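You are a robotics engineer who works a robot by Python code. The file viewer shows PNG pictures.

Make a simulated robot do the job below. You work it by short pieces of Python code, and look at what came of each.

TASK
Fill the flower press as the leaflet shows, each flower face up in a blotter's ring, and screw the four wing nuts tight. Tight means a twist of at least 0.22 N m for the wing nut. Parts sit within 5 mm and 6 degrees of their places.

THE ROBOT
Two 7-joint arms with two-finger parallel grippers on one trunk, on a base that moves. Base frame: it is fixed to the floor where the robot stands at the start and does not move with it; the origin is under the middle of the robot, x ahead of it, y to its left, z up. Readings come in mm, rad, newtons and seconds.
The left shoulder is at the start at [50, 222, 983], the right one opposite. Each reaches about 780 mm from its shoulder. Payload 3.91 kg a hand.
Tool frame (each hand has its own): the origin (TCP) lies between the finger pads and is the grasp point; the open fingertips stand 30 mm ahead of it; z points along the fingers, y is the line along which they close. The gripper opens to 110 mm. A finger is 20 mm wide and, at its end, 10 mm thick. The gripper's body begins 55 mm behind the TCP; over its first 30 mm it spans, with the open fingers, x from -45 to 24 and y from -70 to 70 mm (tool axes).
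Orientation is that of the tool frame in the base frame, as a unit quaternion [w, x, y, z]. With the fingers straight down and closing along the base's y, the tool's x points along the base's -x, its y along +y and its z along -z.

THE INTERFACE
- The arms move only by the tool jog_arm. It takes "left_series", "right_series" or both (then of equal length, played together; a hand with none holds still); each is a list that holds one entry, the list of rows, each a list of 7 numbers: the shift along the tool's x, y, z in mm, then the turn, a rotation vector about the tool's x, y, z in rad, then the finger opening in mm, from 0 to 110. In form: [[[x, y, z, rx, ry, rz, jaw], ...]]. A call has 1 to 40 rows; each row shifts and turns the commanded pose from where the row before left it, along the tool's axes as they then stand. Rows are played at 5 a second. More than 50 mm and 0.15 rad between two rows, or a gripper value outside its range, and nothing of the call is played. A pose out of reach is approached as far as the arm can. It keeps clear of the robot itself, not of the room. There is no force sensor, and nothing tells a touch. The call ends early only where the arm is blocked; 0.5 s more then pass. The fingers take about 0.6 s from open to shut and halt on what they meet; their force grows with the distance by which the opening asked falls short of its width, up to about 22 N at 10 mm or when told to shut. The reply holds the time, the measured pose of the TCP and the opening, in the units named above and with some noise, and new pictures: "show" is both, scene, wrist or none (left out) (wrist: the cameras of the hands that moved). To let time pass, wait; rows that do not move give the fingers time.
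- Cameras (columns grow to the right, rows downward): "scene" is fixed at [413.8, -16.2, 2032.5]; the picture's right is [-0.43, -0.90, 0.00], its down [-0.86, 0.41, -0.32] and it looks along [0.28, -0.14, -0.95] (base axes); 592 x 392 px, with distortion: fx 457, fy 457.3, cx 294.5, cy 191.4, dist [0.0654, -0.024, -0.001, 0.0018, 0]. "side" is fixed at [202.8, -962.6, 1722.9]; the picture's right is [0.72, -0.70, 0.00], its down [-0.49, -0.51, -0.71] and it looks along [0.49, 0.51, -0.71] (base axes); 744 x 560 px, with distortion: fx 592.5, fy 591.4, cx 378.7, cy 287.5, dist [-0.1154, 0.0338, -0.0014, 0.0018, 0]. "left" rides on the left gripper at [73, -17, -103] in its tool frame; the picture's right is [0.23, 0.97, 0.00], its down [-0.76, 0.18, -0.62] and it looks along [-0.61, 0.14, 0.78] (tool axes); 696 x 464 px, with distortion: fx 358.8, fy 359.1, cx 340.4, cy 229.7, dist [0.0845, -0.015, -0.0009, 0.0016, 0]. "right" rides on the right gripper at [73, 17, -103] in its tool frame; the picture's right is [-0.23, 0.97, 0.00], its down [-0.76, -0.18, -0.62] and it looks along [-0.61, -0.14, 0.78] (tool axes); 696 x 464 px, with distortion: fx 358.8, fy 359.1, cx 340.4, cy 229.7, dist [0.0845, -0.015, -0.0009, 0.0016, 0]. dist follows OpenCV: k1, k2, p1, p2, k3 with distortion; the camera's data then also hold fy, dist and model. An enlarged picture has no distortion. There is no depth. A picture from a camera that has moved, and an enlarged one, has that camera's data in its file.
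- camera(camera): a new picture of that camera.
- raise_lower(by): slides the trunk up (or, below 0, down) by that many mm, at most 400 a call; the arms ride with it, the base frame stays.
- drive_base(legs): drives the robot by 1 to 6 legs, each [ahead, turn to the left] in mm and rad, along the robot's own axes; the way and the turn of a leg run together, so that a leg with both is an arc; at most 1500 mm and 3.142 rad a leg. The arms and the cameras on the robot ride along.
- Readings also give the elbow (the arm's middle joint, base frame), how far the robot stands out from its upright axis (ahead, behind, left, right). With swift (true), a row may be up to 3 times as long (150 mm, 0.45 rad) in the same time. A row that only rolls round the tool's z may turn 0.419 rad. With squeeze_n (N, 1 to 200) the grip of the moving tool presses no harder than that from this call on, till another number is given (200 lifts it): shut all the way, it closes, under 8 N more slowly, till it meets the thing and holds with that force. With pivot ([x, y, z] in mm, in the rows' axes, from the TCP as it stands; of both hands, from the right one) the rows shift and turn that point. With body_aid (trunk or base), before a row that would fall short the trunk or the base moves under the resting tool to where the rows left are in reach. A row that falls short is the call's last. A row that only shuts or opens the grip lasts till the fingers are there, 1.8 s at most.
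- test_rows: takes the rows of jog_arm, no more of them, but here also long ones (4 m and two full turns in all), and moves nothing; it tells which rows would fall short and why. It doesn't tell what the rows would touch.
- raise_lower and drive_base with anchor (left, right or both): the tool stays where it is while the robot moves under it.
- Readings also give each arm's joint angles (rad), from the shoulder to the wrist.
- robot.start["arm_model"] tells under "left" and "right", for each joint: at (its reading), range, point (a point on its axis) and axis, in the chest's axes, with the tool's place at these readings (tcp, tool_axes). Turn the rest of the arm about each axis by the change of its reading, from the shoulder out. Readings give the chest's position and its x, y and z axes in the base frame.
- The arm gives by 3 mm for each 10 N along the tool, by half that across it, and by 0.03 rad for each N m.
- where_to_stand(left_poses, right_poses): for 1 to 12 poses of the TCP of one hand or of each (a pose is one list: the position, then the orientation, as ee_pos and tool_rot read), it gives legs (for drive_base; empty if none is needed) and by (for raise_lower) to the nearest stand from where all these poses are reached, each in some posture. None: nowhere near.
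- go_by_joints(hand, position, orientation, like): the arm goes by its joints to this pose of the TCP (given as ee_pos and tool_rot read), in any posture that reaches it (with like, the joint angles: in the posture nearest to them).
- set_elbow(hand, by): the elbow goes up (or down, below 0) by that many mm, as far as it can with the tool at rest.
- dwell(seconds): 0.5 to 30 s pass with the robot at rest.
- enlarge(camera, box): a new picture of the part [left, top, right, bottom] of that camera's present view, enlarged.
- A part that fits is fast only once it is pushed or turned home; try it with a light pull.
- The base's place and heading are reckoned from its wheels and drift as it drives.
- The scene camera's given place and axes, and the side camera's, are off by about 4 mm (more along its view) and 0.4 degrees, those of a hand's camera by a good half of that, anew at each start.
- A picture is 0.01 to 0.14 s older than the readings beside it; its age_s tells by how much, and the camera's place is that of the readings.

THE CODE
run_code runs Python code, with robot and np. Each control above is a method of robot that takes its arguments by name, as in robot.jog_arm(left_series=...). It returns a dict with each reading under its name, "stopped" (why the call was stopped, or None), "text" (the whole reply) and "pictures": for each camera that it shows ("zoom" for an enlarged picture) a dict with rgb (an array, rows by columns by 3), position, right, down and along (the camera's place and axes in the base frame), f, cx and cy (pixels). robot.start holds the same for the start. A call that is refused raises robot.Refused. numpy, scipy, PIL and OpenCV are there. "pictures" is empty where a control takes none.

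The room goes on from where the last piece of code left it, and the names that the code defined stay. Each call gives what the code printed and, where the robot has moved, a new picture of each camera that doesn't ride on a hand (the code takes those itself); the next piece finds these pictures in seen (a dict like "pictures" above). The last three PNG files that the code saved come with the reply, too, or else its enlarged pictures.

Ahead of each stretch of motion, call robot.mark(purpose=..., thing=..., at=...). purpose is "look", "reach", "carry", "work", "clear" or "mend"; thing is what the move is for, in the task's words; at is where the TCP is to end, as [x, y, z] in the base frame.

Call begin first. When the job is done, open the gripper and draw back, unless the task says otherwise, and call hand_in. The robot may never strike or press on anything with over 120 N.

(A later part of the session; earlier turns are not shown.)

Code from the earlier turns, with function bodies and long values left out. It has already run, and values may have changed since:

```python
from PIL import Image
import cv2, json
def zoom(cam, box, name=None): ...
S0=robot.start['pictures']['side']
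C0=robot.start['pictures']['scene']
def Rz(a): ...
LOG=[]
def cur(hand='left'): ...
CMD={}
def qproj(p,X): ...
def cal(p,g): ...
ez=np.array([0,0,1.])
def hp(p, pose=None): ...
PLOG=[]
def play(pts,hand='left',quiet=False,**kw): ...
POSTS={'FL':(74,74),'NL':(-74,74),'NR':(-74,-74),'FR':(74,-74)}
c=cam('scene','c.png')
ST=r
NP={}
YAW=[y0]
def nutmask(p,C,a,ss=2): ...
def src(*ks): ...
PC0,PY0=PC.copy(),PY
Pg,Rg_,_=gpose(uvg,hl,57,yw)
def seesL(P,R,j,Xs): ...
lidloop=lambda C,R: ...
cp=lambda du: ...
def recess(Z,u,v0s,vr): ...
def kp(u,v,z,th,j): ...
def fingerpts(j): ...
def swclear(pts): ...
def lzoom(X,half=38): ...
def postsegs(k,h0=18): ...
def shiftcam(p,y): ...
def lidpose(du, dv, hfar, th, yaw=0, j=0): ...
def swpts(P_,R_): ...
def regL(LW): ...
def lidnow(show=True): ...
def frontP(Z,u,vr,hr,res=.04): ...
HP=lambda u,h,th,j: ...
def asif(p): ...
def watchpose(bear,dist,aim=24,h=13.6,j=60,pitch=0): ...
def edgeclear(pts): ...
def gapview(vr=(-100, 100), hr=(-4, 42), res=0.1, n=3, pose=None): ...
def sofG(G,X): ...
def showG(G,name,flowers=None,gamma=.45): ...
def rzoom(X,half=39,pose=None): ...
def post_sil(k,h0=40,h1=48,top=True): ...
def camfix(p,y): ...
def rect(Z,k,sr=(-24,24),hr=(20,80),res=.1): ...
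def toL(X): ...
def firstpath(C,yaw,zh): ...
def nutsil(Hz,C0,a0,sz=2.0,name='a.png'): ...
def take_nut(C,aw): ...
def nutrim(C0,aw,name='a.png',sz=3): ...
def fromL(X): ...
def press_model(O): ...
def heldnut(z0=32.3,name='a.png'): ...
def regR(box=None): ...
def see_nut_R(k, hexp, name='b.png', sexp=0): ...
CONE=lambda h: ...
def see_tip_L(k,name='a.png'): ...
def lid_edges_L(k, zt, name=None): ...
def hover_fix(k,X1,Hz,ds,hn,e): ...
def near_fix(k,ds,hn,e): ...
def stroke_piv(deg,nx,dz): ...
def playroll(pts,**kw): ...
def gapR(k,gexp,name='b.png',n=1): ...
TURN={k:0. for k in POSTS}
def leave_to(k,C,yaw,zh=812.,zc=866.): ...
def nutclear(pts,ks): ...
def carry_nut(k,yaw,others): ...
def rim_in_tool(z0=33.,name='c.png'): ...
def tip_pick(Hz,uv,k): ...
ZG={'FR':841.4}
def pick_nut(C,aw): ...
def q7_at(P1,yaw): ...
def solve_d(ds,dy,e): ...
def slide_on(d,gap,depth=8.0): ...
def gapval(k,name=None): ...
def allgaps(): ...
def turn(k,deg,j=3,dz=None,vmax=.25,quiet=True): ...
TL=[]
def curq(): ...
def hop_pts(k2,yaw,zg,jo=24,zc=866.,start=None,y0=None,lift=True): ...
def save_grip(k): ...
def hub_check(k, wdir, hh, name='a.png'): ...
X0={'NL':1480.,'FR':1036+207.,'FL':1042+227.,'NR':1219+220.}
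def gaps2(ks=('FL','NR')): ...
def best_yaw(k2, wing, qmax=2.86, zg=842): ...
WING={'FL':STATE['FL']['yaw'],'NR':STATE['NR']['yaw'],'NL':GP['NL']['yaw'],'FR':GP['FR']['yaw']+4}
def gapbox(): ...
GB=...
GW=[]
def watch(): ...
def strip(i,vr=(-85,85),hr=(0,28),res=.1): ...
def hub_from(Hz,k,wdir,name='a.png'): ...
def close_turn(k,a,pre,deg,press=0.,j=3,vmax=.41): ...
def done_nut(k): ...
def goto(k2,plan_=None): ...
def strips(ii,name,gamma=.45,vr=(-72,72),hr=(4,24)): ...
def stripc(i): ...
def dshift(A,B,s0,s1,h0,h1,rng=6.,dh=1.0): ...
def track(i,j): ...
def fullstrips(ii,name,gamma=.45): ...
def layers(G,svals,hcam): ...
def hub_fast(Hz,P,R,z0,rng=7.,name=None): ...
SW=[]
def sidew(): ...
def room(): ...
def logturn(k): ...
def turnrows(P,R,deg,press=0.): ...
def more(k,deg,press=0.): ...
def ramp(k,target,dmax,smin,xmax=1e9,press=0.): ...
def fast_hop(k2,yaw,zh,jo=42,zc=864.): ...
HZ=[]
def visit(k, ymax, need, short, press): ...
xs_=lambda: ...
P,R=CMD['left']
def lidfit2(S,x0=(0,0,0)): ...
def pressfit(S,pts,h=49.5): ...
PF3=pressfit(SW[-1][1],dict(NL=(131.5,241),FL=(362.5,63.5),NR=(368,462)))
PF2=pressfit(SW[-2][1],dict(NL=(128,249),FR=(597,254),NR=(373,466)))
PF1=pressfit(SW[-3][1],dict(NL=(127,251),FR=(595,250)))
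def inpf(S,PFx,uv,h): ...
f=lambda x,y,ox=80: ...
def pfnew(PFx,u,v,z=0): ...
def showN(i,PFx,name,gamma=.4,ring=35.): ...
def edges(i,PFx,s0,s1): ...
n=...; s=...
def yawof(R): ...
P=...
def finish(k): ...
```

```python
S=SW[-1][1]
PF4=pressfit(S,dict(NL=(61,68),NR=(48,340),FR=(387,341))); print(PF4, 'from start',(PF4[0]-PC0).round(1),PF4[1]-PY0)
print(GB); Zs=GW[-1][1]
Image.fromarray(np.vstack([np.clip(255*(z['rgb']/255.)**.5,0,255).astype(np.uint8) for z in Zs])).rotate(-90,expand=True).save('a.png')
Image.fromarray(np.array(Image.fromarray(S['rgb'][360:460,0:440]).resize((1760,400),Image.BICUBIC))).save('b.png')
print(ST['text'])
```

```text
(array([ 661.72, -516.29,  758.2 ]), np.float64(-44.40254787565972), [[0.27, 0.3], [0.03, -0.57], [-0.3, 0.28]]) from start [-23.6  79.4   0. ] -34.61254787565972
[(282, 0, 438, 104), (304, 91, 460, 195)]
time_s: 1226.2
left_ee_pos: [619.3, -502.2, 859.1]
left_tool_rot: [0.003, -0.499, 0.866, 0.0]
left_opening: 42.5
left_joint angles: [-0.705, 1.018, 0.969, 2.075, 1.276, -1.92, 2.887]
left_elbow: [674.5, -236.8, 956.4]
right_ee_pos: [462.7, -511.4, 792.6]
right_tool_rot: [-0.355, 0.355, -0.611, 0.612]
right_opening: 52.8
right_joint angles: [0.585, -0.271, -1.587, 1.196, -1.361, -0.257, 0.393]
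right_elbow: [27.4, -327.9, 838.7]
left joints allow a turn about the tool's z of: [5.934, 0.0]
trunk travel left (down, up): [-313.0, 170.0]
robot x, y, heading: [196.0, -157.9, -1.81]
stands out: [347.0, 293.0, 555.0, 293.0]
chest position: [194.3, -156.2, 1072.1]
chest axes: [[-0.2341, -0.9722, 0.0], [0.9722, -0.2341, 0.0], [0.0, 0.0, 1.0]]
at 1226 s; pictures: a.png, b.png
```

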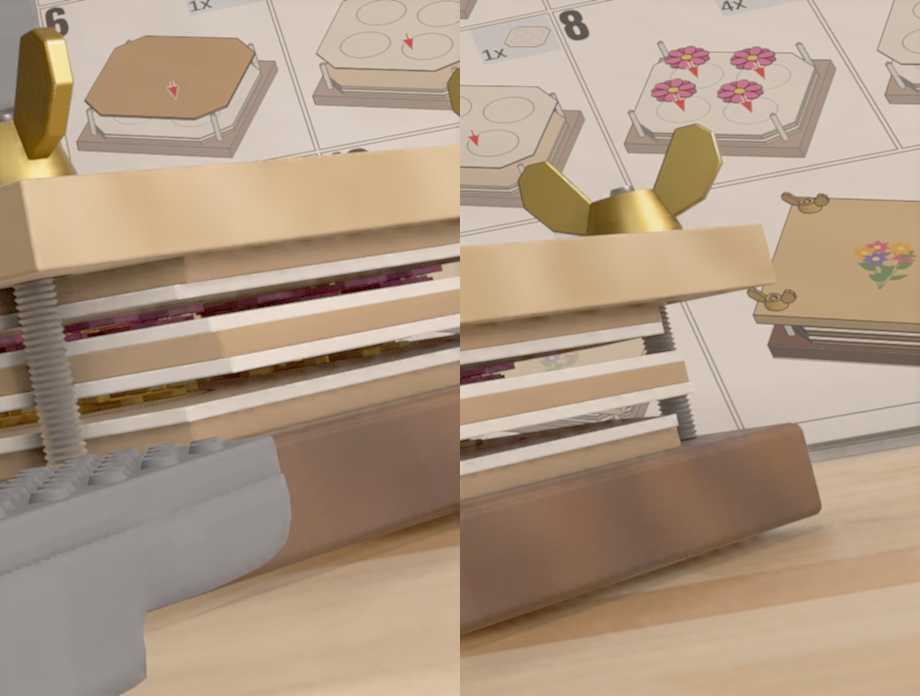

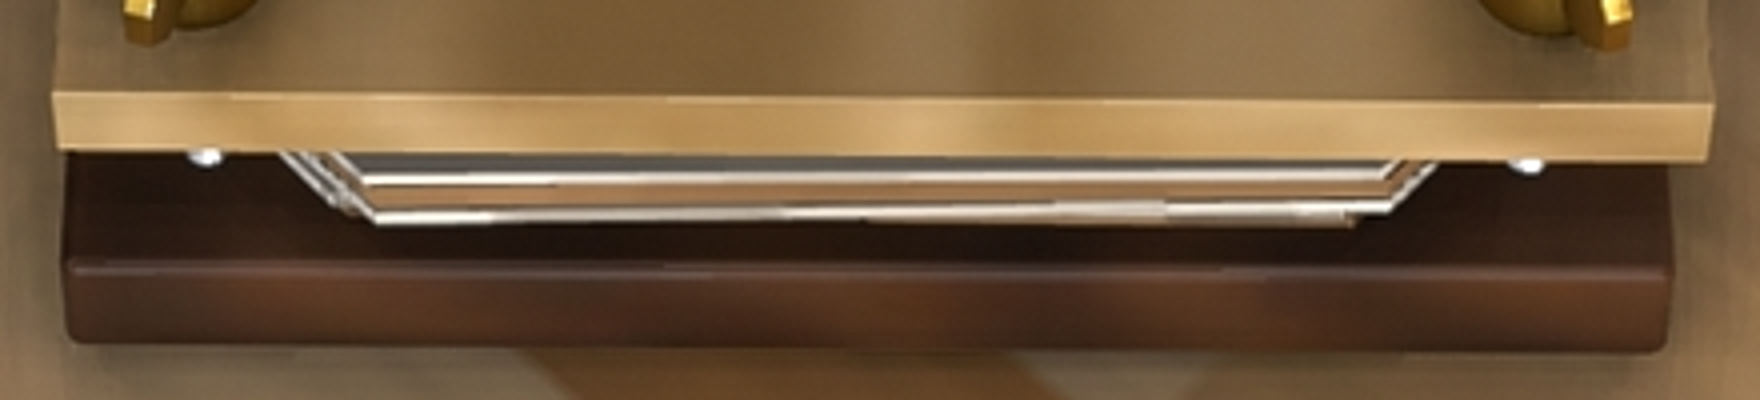

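```python
S=SW[-1][1]
g=lambda x,y:((x+.5)/4-.5,(y+.5)/4-.5+360)
for nm,uv,h in [('midtop RN',g(365,176),17.4),('midtop RF',g(1385,170),17.4),('midlow RN',g(377,212),11.4),('midlow RF',g(1390,201),11.4),('lowcard RF',g(1352,226),0),('lid NR',g(52,93),39),('lid FR',g(1714,103),39),('base NR',g(65,266),0),('base FR',g(1673,275),0)]:
    print(nm,inpf(S,PF4,uv,h))
def wingfit(S,C):
    uv=qproj(S,C[None])[0].round().astype(int); im=S['rgb'].astype(float); f=np.clip((0.30-im[...,2]/(im[...,0]+1))/0.14+.5,0,1); sl=(slice(max(0,uv[1]-60),uv[1]+60),slice(max(0,uv[0]-60),uv[0]+60))
    c=[((nutmask(S,C,a,1)-f)[sl]**2).sum() for a in range(0,180,4)]; return 4*int(np.argmin(c))
for k,(a,b) in POSTS.items():
    C=PF4[0]+Rz(PF4[1])@np.array([a,b,49.]); print(k,C.round(1),toL(C).round(1),wingfit(S,C),WING[k])
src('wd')
a=seen['side']['rgb'][270:470,170:460]; b=S0['rgb'][270:470,170:460]
Image.fromarray(np.vstack([cv2.resize(x,None,fx=3,fy=3,interpolation=cv2.INTER_CUBIC) for x in(a,b)])).save('a.png')
a=seen['scene']['rgb'][130:320,230:480]; b=C0['rgb'][130:320,230:480]
Image.fromarray(np.vstack([cv2.resize(x,None,fx=3,fy=3,interpolation=cv2.INTER_CUBIC) for x in(a,b)])).save('b.png')
```

```text
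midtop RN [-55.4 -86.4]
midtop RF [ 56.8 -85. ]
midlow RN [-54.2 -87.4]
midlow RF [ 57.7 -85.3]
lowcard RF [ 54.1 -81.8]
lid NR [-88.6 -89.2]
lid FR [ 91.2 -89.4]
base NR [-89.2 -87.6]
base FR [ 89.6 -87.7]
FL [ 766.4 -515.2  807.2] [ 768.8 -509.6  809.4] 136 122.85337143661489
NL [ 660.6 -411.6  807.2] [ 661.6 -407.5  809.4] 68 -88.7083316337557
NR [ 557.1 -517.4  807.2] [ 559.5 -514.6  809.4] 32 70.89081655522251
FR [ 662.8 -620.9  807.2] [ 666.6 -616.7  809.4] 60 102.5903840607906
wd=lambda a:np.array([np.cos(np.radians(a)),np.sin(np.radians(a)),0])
at 1226 s; pictures: a.png, b.png
```

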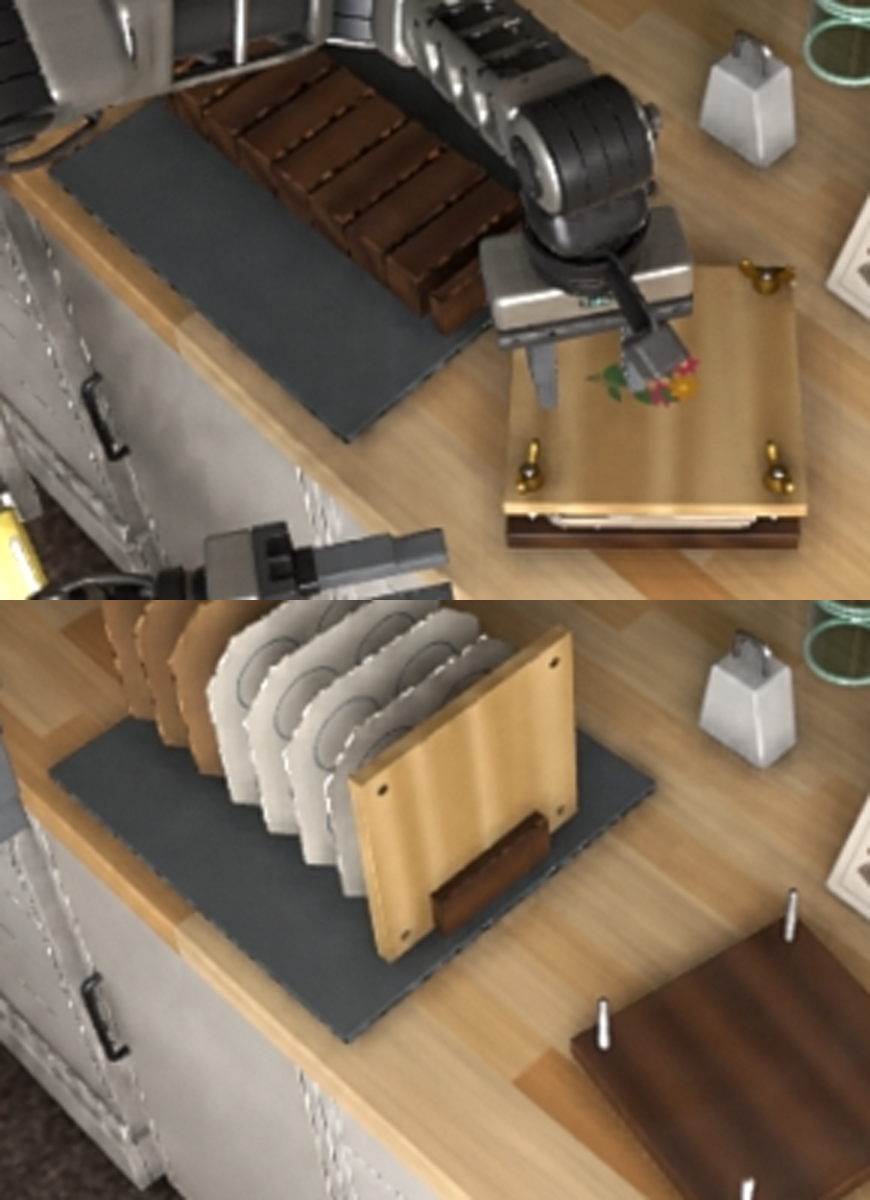

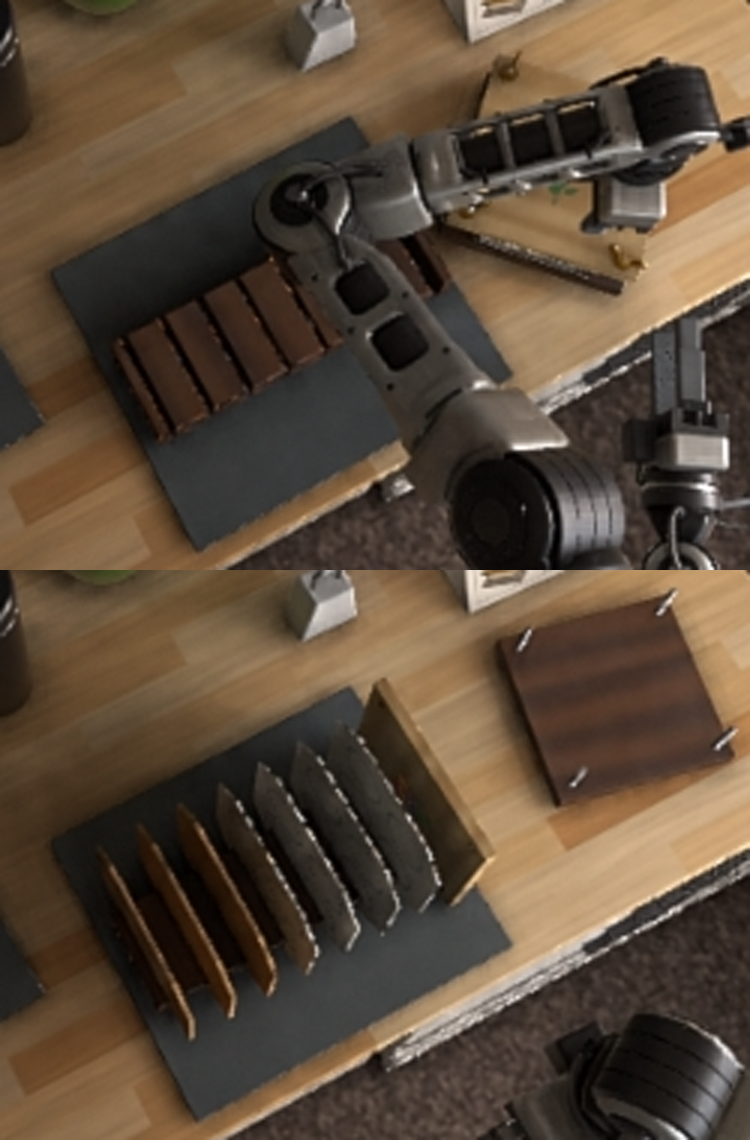

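```python
for k,(a,b) in POSTS.items(): NP[k]=toL(PF4[0]+Rz(PF4[1])@np.array([a,b,49.]))*[1,1,0]
NP['NR']=NP['NR']+[1.2,.3,0]
pts=fast_hop('NR',30.,ZG['NR']+15)[3:]
robot.mark(purpose='mend',thing='flower press',at=[float(v) for v in pts[-1][0]-ez*15])
play(pts,swift=True,quiet=True); YAW[0]=30.; P,R=CMD['left']; dzr=np.clip(cur()[0][2]-P[2],-2,2); z0=47+dzr
Hz=hp(zoom('left',(260,80,425,190))); a,q1,q2=hub_fast(Hz,P,R,z0,rng=6.); print(a,q1,q2,ST['left_joint angles'])
assert q1>1.2 and q2>.6 and np.abs(a[:2]).max()<5.7
Pg=P+R@[a[0],a[1]+.1,15+.6*dzr-.6]; c=NP['FL']+ez*Pg[2]
n=11; s=np.arange(1,n+1)/n; s=s*s*(3-2*s)
arc=[(c+Rz(44*f_)@(Pg-c),Rz(44*f_)@R,0) for f_ in s]
robot.mark(purpose='mend',thing='flower press',at=[float(v) for v in arc[-1][0]])
play([(P+(Pg-P)*[.8,.8,.45],R,42),(P+(Pg-P)*[1,1,.87],R,42),(Pg,R,42),(Pg,R,0)]+arc,quiet=True); YAW[0]=74.
print(ST['time_s'],ST['left_opening'],ST['stopped'],cur()[0]-CMD['left'][0])
watch(); sidew(); n=len(GW); fullstrips([2,5,n-1],'a.png'); Image.fromarray(SW[-1][1]['rgb']).save('b.png')
```

```text
[ 2.   -1.4  46.77] 1.8931154031732447 0.5388740301132202 [-0.92, 1.201, 0.977, 2.187, 1.401, -1.716, -0.51]
Traceback (most recent call last):
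  File "code389", line 7, in <module>
    assert q1>1.2 and q2>.6 and np.abs(a[:2]).max()<5.7
           ^^^^^^^^^^^^^^^^^^^^^^^^^^^^^^^^^^^^^^^^^^^^
AssertionError
at 1229 s; pictures: scene, side, 1919_zoom.png
```

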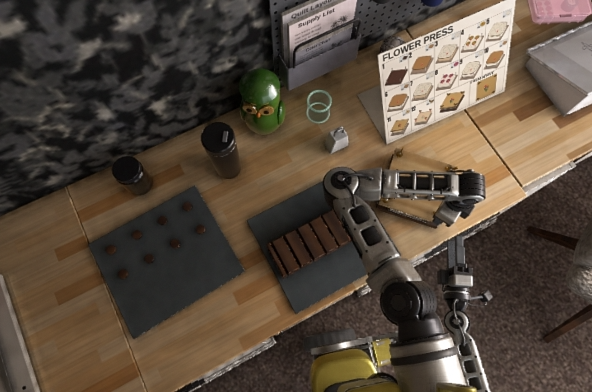

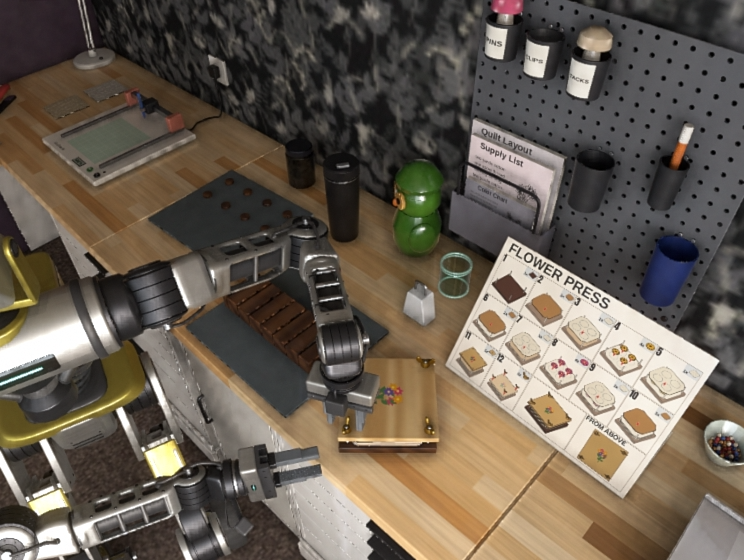

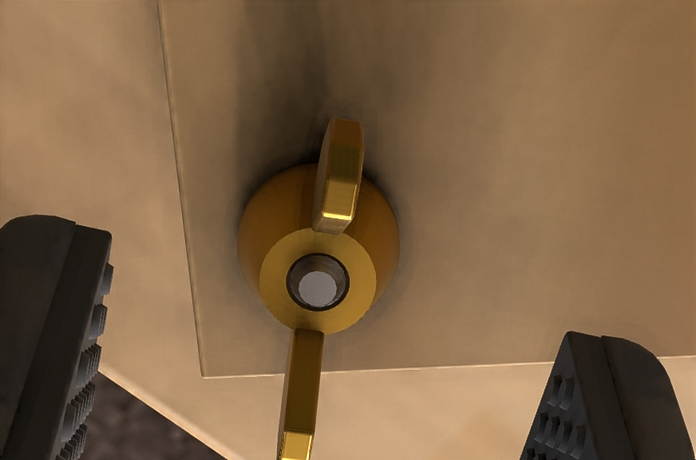

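```python
uv=qproj(Hz,(P+R@a)[None])[0]; print(uv); assert np.hypot(*(uv-[317,281]))<9
Pg=P+R@[a[0],a[1]+.1,15+.6*dzr-.6]; c=NP['FL']+ez*Pg[2]
n=11; s=np.arange(1,n+1)/n; s=s*s*(3-2*s)
arc=[(c+Rz(44*f_)@(Pg-c),Rz(44*f_)@R,0) for f_ in s]
robot.mark(purpose='mend',thing='flower press',at=[float(v) for v in arc[-1][0]])
play([(P+(Pg-P)*[.8,.8,.45],R,42),(P+(Pg-P)*[1,1,.87],R,42),(Pg,R,42),(Pg,R,0)]+arc,quiet=True); YAW[0]=74.
print(ST['time_s'],ST['left_opening'],ST['stopped'],cur()[0]-CMD['left'][0])
watch(); sidew(); n=len(GW); fullstrips([2,5,n-1],'a.png'); Image.fromarray(SW[-1][1]['rgb']).save('b.png')
```

```text
[316.92 282.43]
1232.7 2.4 None [-0.25  0.82  0.33]
at 1233 s; pictures: scene, side, a.png, b.png
```

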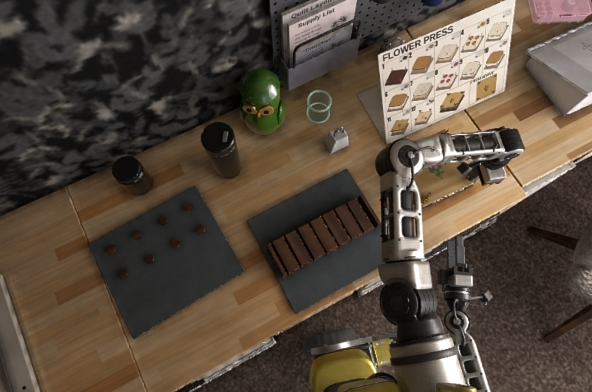

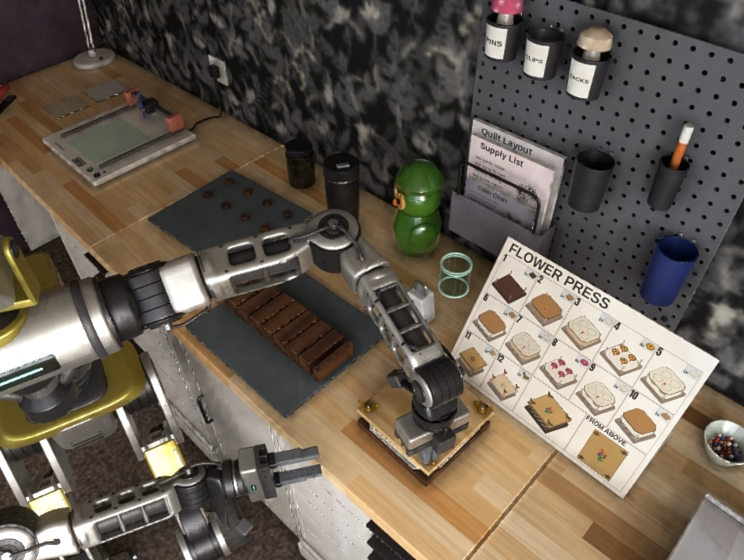

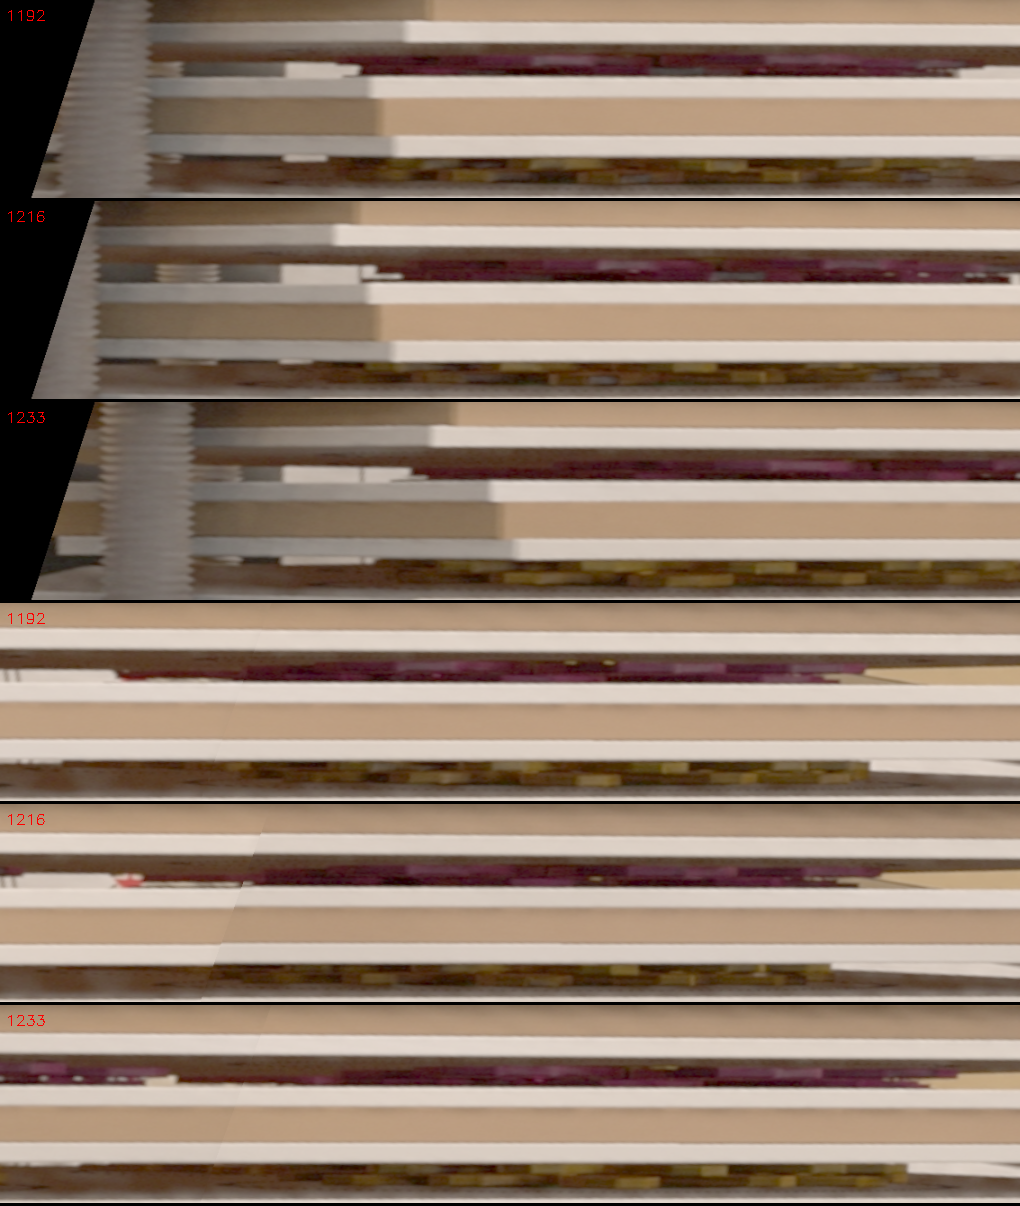

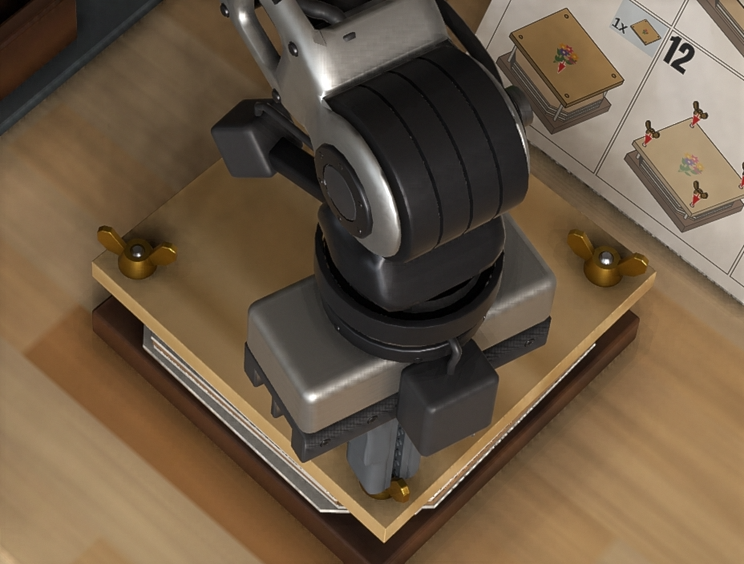

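```python
S=SW[-1][1]; PF5=pressfit(S,dict(NL=(136.5,252),FR=(606.5,258))); print(PF5,(PF5[0]-PC0).round(1),PF5[1]-PY0)
showN(len(GW)-1,PF5,'a.png')
for k in('NL','FR'):
    a,b=POSTS[k]; C=PF5[0]+Rz(PF5[1])@np.array([a,b,49.]); print(k,C.round(1),toL(C).round(1),wingfit(S,C)-PF5[1])
for i,PFx in((2,PF1),(4,PF2),(5,PF3),(len(GW)-1,PF5)):
    rows=[edges(i,PFx,s,s-12) for s in(40,25,10,-30,-50,-68)]; Hh=np.array([r[0] for r in rows]); v=np.array([r[1] for r in rows]); co=np.polyfit(v,Hh,1)
    print(GW[i][0],'h',co[1],'slope',co[0]*100)
```

```text
(array([ 689.98, -586.03,  758.2 ]), np.float64(0.07627185616480726), [[-0.23, 0.23], [0.23, -0.23]]) [4.7 9.7 0. ] 9.866271856164806
{'FL': [np.float64(54.4), np.float64(11.3)], 'NL': [np.float64(53.7), np.float64(1.5)], 'NR': [np.float64(-23.0), np.float64(-73.7)], 'FR': [np.float64(-9.2), np.float64(-51.1)]}
NL [ 615.9 -512.1  807.2] [ 618.2 -508.6  809.4] 115.92372814383519
FR [ 764.1 -659.9  807.2] [ 768.4 -654.4  809.4] 107.92372814383519
1192.4 h [22.35 20.11 16.92 14.73 10.85  8.03  4.83] slope [0.51 0.55 0.42 0.45 0.49 2.68 0.26]
1207.3 h [21.38 19.64 16.42 14.22 10.39  8.11  4.61] slope [ 0.84 -0.16  0.62  0.64  0.7   0.84  0.25]
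1216.1 h [22.05 19.83 16.52 14.32 10.49  8.67  4.81] slope [ 0.59  0.6   0.21  0.18  0.18 -1.78 -0.06]
1232.7 h [22.08 19.86 16.76 14.54 10.72  8.3   4.79] slope [0.59 0.65 0.49 0.43 0.47 1.24 0.17]
at 1233 s; pictures: a.png
```

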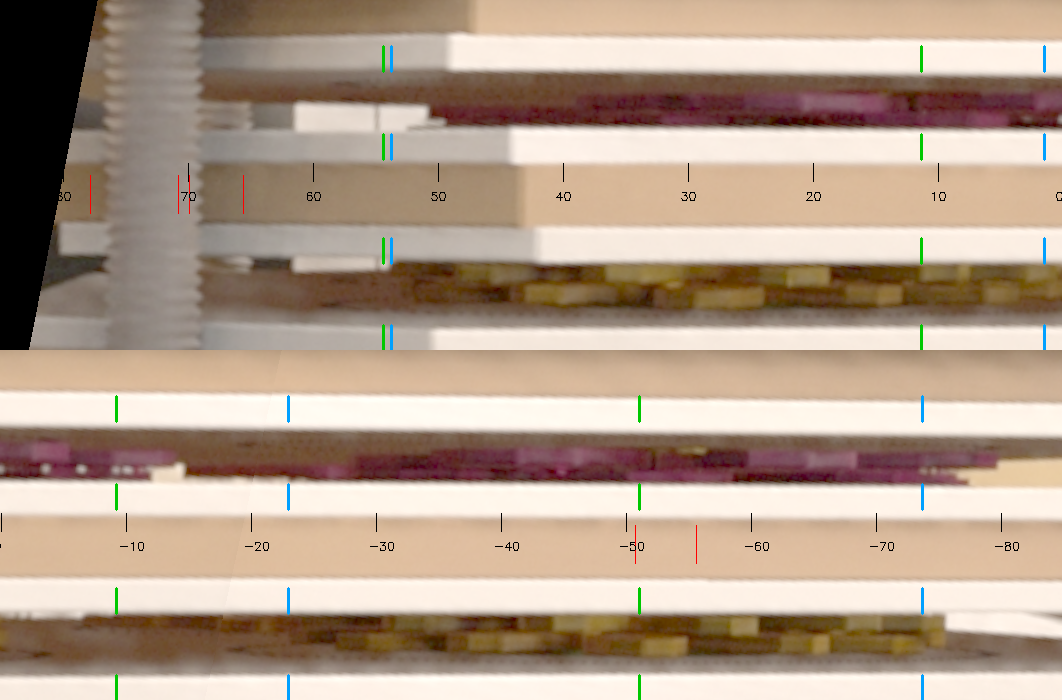

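```python
def setNP(PFx):
    for k,(a,b) in POSTS.items(): NP[k]=toL(PFx[0]+Rz(PFx[1])@np.array([a,b,49.]))*[1,1,0]
setNP(PF5); TURN['FL']=X0['FL']+253; TURN['NL']=X0['NL']+74; WING.update(NL=-63.,FL=1.,FR=106.,NR=74.)
def approach(k,yaw,first=True,jo=42):
    pts=fast_hop(k,yaw,ZG[k]+15,jo=jo)[0 if first else 3:]
    robot.mark(purpose='mend',thing='wing nut',at=[float(v) for v in pts[-1][0]-ez*15])
    play(pts,swift=True,quiet=True); YAW[0]=yaw; P,R=CMD['left']; dzr=np.clip(cur()[0][2]-P[2],-2,2); z0=47+dzr
    Hz=hp(zoom('left',(260,80,425,190))); HZ.append((ST['time_s'],k,Hz,P,R,z0,WING[k])); a,q1,q2=hub_fast(Hz,P,R,z0,rng=6.)
    print('  ',k,'yaw',round(yaw),'hub',a.round(1),round(q1,2),round(q2,2),'q7',ST['left_joint angles'][6]); assert q1>1.25 and q2>.35 and np.abs(a[:2]).max()<5.7
    Pg=P+R@[a[0],a[1]+.1,15+.6*dzr-.6]; NP[k]=Pg*[1,1,0]
    return [(P+(Pg-P)*[.8,.8,.45],R,jo),(P+(Pg-P)*[1,1,.87],R,jo),(Pg,R,jo)],Pg,R
dn,Pg,R=approach('NL',245.)
play(dn+[(Pg,R,3)],quiet=True); TURN['NL']+=52; op=logturn('NL'); assert op<9
for d in [50]+[22]*10:
    op=more('NL',float(min(d,14 if op>7.5 else 99)),2. if d==50 else 0); h=TL[-2:]; sl=(h[1][3]-h[0][3])/(h[1][2]-h[0][2])
    if op>=12 or (op>=10 and sl>=.17) or room()<15: break
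done_nut('NL'); watch(); sidew(); robot.dwell(seconds=6); ST['time_s']+=6.2; watch()
n=len(GW); fullstrips([n-3,n-2,n-1],'a.png'); Image.fromarray(SW[-1][1]['rgb']).save('b.png')
```

```text
NL yaw 245 hub [-0.6 -2.2 46.5] 1.87 1.0 q7 3.0
1237.9 NL x 126 opening 3.0 lag 0.09 dP [-2.  -0.2  0.5] q7 2.979
1239.2 NL x 176 opening 5.6 lag 0.29 dP [-0.9 -1.3  2.9] q7 2.122
1240.2 NL x 198 opening 5.8 lag 0.12 dP [-2.4 -1.3  2.6] q7 1.74
1241.1 NL x 220 opening 6.6 lag 0.4 dP [-2.5  0.3  3.3] q7 1.37
1242.0 NL x 242 opening 6.9 lag 0.43 dP [-2.8  1.2  1.5] q7 0.99
1243.1 NL x 264 opening 6.0 lag -0.01 dP [-3.9  1.   2.9] q7 0.595
1244.2 NL x 286 opening 2.8 lag 0.22 dP [0.6 1.  1.4] q7 0.208
1245.1 NL x 308 opening 2.8 lag 0.09 dP [0.  0.2 1.4] q7 -0.176
1245.9 NL x 330 opening 2.8 lag 0.22 dP [-0.3 -0.6  1.2] q7 -0.557
1246.9 NL x 352 opening 2.3 lag -0.11 dP [-0.6 -0.3  1.5] q7 -0.948
1247.9 NL x 374 opening 2.5 lag 0.25 dP [-1.6  1.   2.1] q7 -1.326
1248.7 NL x 396 opening 2.5 lag 0.04 dP [-1.5  0.9  2.1] q7 -1.71
at 1255 s; pictures: scene, side, a.png, b.png
```

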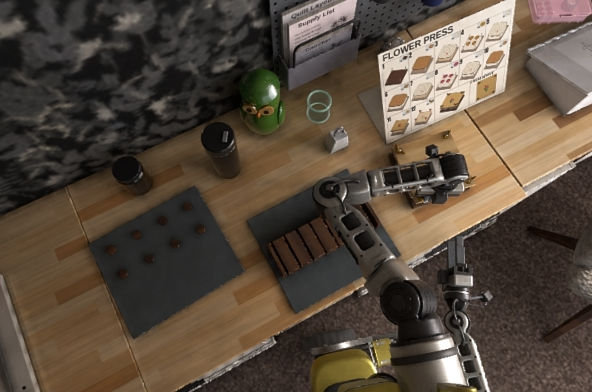

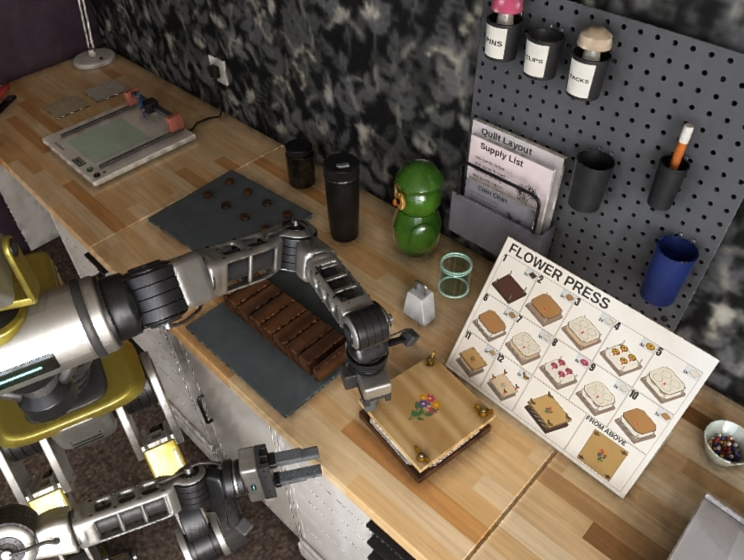

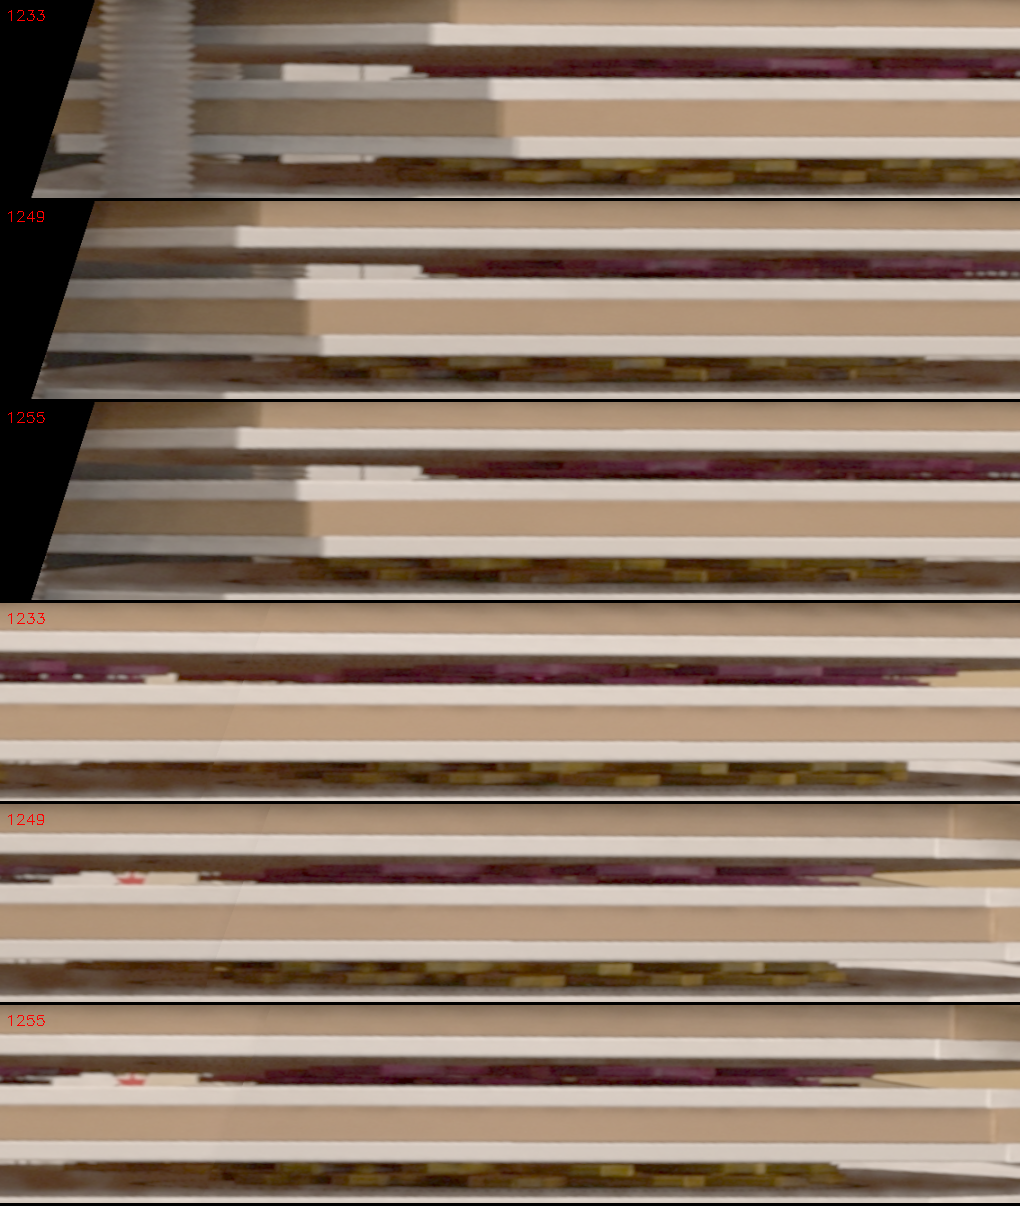

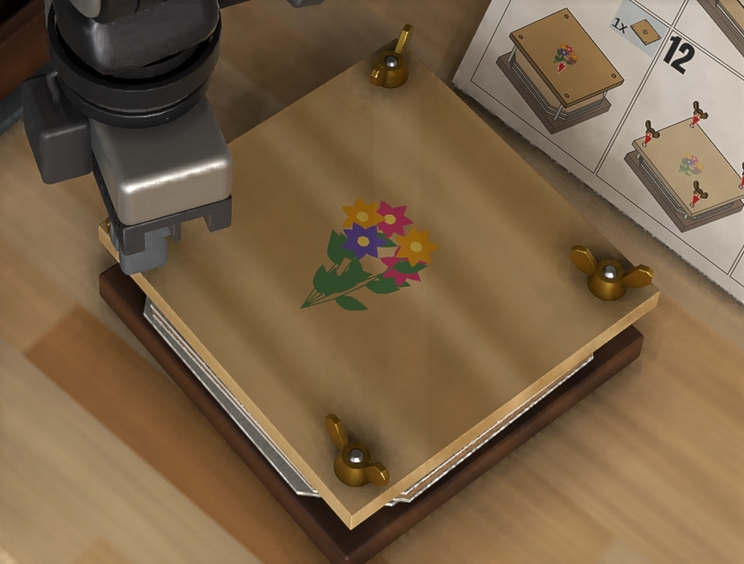

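```python
Z=zoom('left',(230,80,455,230)); Image.fromarray(Z['rgb']).save('a.png')
Z2=cal(zoom('side',[350,375,400,412]),'side'); Image.fromarray(Z2['rgb']).save('b.png')
watch()
S=SW[-1][1]; PF6=pressfit(S,dict(FL=(391,61),NR=(356,456),FR=(609.5,271))); print(PF6,(PF6[0]-PC0).round(1),PF6[1]-PY0)
for k,(a,b) in POSTS.items():
    C=PF6[0]+Rz(PF6[1])@np.array([a,b,49.]); print(k,C.round(1),toL(C).round(1),wingfit(S,C)-PF6[1])
print(CMD['left'][0],YAW,cur()[0])
showN(len(GW)-1,PF6,'c.png')
```

```text
(array([ 694.95, -583.46,  758.2 ]), np.float64(-6.594299012892059), [[0.43, 0.26], [-0.39, -0.35], [-0.04, 0.09]]) [ 9.7 12.3  0. ] 3.19570098710794
FL [ 777.  -518.5  807.2] [ 779.4 -512.7  809.4] 26.59429901289206
NL [ 629.9 -501.5  807.2] [ 632.1 -497.7  809.4] 54.59429901289206
NR [ 612.9 -648.5  807.2] [ 617.1 -644.9  809.4] 90.59429901289207
FR [ 760.  -665.5  807.2] [ 764.4 -660.   809.4] 122.59429901289207
[ 620.39 -508.9   838.84] [-25.0] [ 618.9 -508.   840.9]
{'FL': [np.float64(52.8), np.float64(10.8)], 'NL': [np.float64(60.9), np.float64(9.9)], 'NR': [np.float64(-15.5), np.float64(-66.1)], 'FR': [np.float64(-10.2), np.float64(-52.0)]}
at 1255 s; pictures: a.png, b.png, c.png
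```

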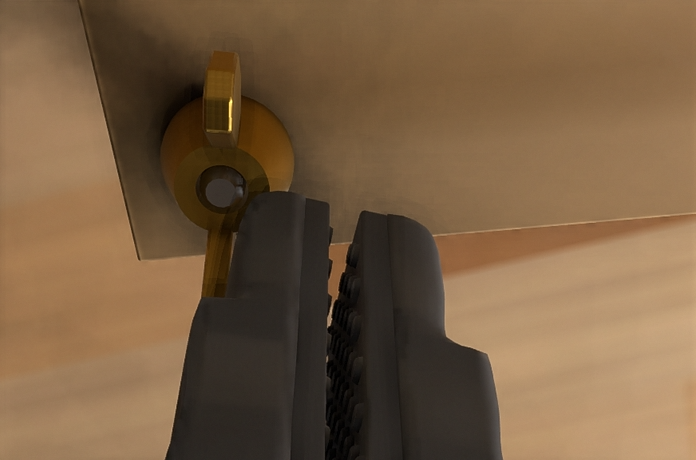

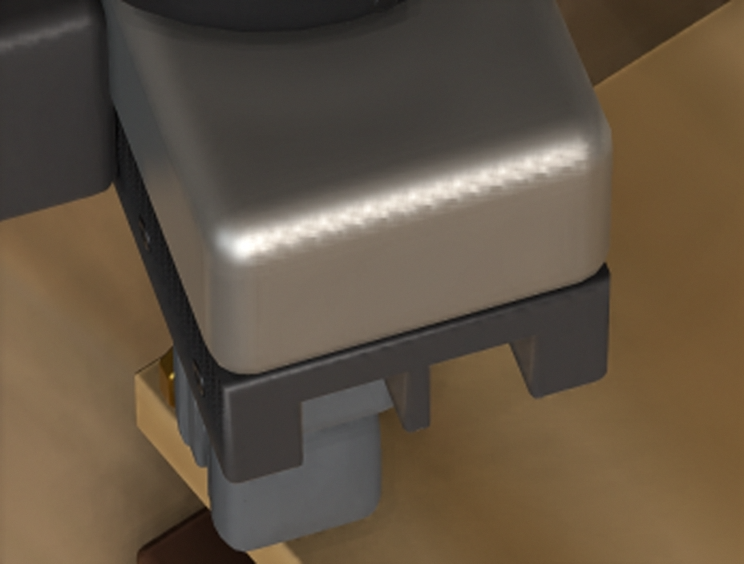

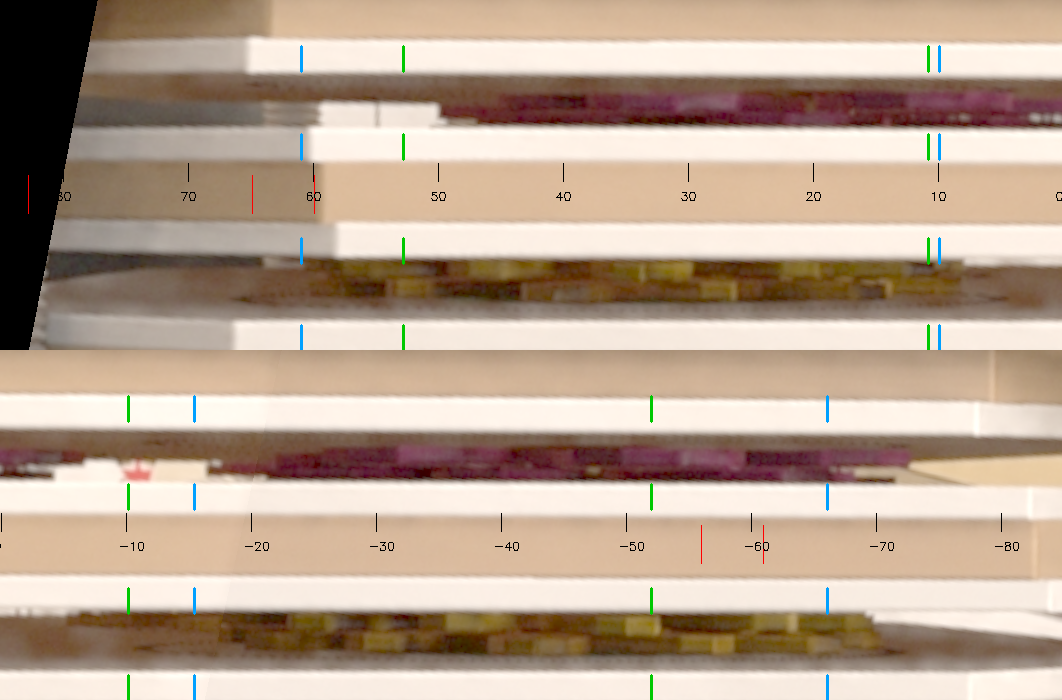

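```python
import linecache, os
for i,PFx in((0,PF1),(2,PF1),(5,PF3),(7,PF5),(8,PF6),(9,PF6),(10,PF6)):
    rows=[edges(i,PFx,s,s-12) for s in(40,25,10,-30,-50,-62)]; Hh=np.array([r[0] for r in rows]); v=np.array([r[1] for r in rows]); co=np.polyfit(v,Hh,1)
    print(GW[i][0],'h',co[1],'slope',co[0]*100)
ks=sorted([k for k in linecache.cache if k.startswith('code')],key=lambda s:int(s[4:])); print(len(ks),ks[:3],ks[-3:],os.getcwd())
txt=''
for k in ks:
    L_=linecache.getlines(k); txt+='#### %s\n'%k+''.join(L_)+'\n'
open('mycode.txt','w').write(txt); print(len(txt))
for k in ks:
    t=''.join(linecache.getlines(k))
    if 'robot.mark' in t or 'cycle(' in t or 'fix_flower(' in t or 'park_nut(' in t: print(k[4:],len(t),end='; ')
```

```text
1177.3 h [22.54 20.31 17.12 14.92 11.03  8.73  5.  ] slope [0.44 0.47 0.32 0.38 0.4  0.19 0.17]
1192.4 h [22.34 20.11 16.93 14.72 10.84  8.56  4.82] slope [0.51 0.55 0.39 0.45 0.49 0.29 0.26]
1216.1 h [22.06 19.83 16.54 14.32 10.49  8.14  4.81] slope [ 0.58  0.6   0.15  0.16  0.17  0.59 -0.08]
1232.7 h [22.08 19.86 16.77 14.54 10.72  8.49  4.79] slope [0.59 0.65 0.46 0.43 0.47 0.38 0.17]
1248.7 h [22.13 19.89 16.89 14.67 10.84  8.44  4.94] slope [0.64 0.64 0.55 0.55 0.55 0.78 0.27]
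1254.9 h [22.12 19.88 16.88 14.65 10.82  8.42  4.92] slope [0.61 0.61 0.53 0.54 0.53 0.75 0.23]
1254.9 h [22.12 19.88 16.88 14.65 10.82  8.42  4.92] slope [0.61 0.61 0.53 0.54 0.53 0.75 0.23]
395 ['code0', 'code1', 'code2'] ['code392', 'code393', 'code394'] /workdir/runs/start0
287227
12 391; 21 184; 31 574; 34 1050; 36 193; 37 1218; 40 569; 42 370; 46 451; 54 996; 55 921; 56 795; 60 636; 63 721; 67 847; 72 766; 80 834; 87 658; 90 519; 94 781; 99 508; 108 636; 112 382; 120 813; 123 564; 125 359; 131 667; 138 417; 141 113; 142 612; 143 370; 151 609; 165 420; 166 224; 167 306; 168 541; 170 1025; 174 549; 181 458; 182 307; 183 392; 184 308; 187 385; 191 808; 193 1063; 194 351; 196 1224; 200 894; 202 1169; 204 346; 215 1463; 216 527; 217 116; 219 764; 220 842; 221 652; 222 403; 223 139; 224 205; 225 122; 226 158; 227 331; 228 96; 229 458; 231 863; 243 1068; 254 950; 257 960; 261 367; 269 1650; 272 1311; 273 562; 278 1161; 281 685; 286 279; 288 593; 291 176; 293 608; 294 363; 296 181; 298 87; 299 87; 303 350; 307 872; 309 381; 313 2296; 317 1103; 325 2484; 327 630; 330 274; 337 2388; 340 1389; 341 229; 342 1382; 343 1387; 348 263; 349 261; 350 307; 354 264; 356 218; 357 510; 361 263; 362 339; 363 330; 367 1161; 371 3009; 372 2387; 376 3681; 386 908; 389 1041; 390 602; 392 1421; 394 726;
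at 1255 s; pictures: none, as the robot has not moved
```

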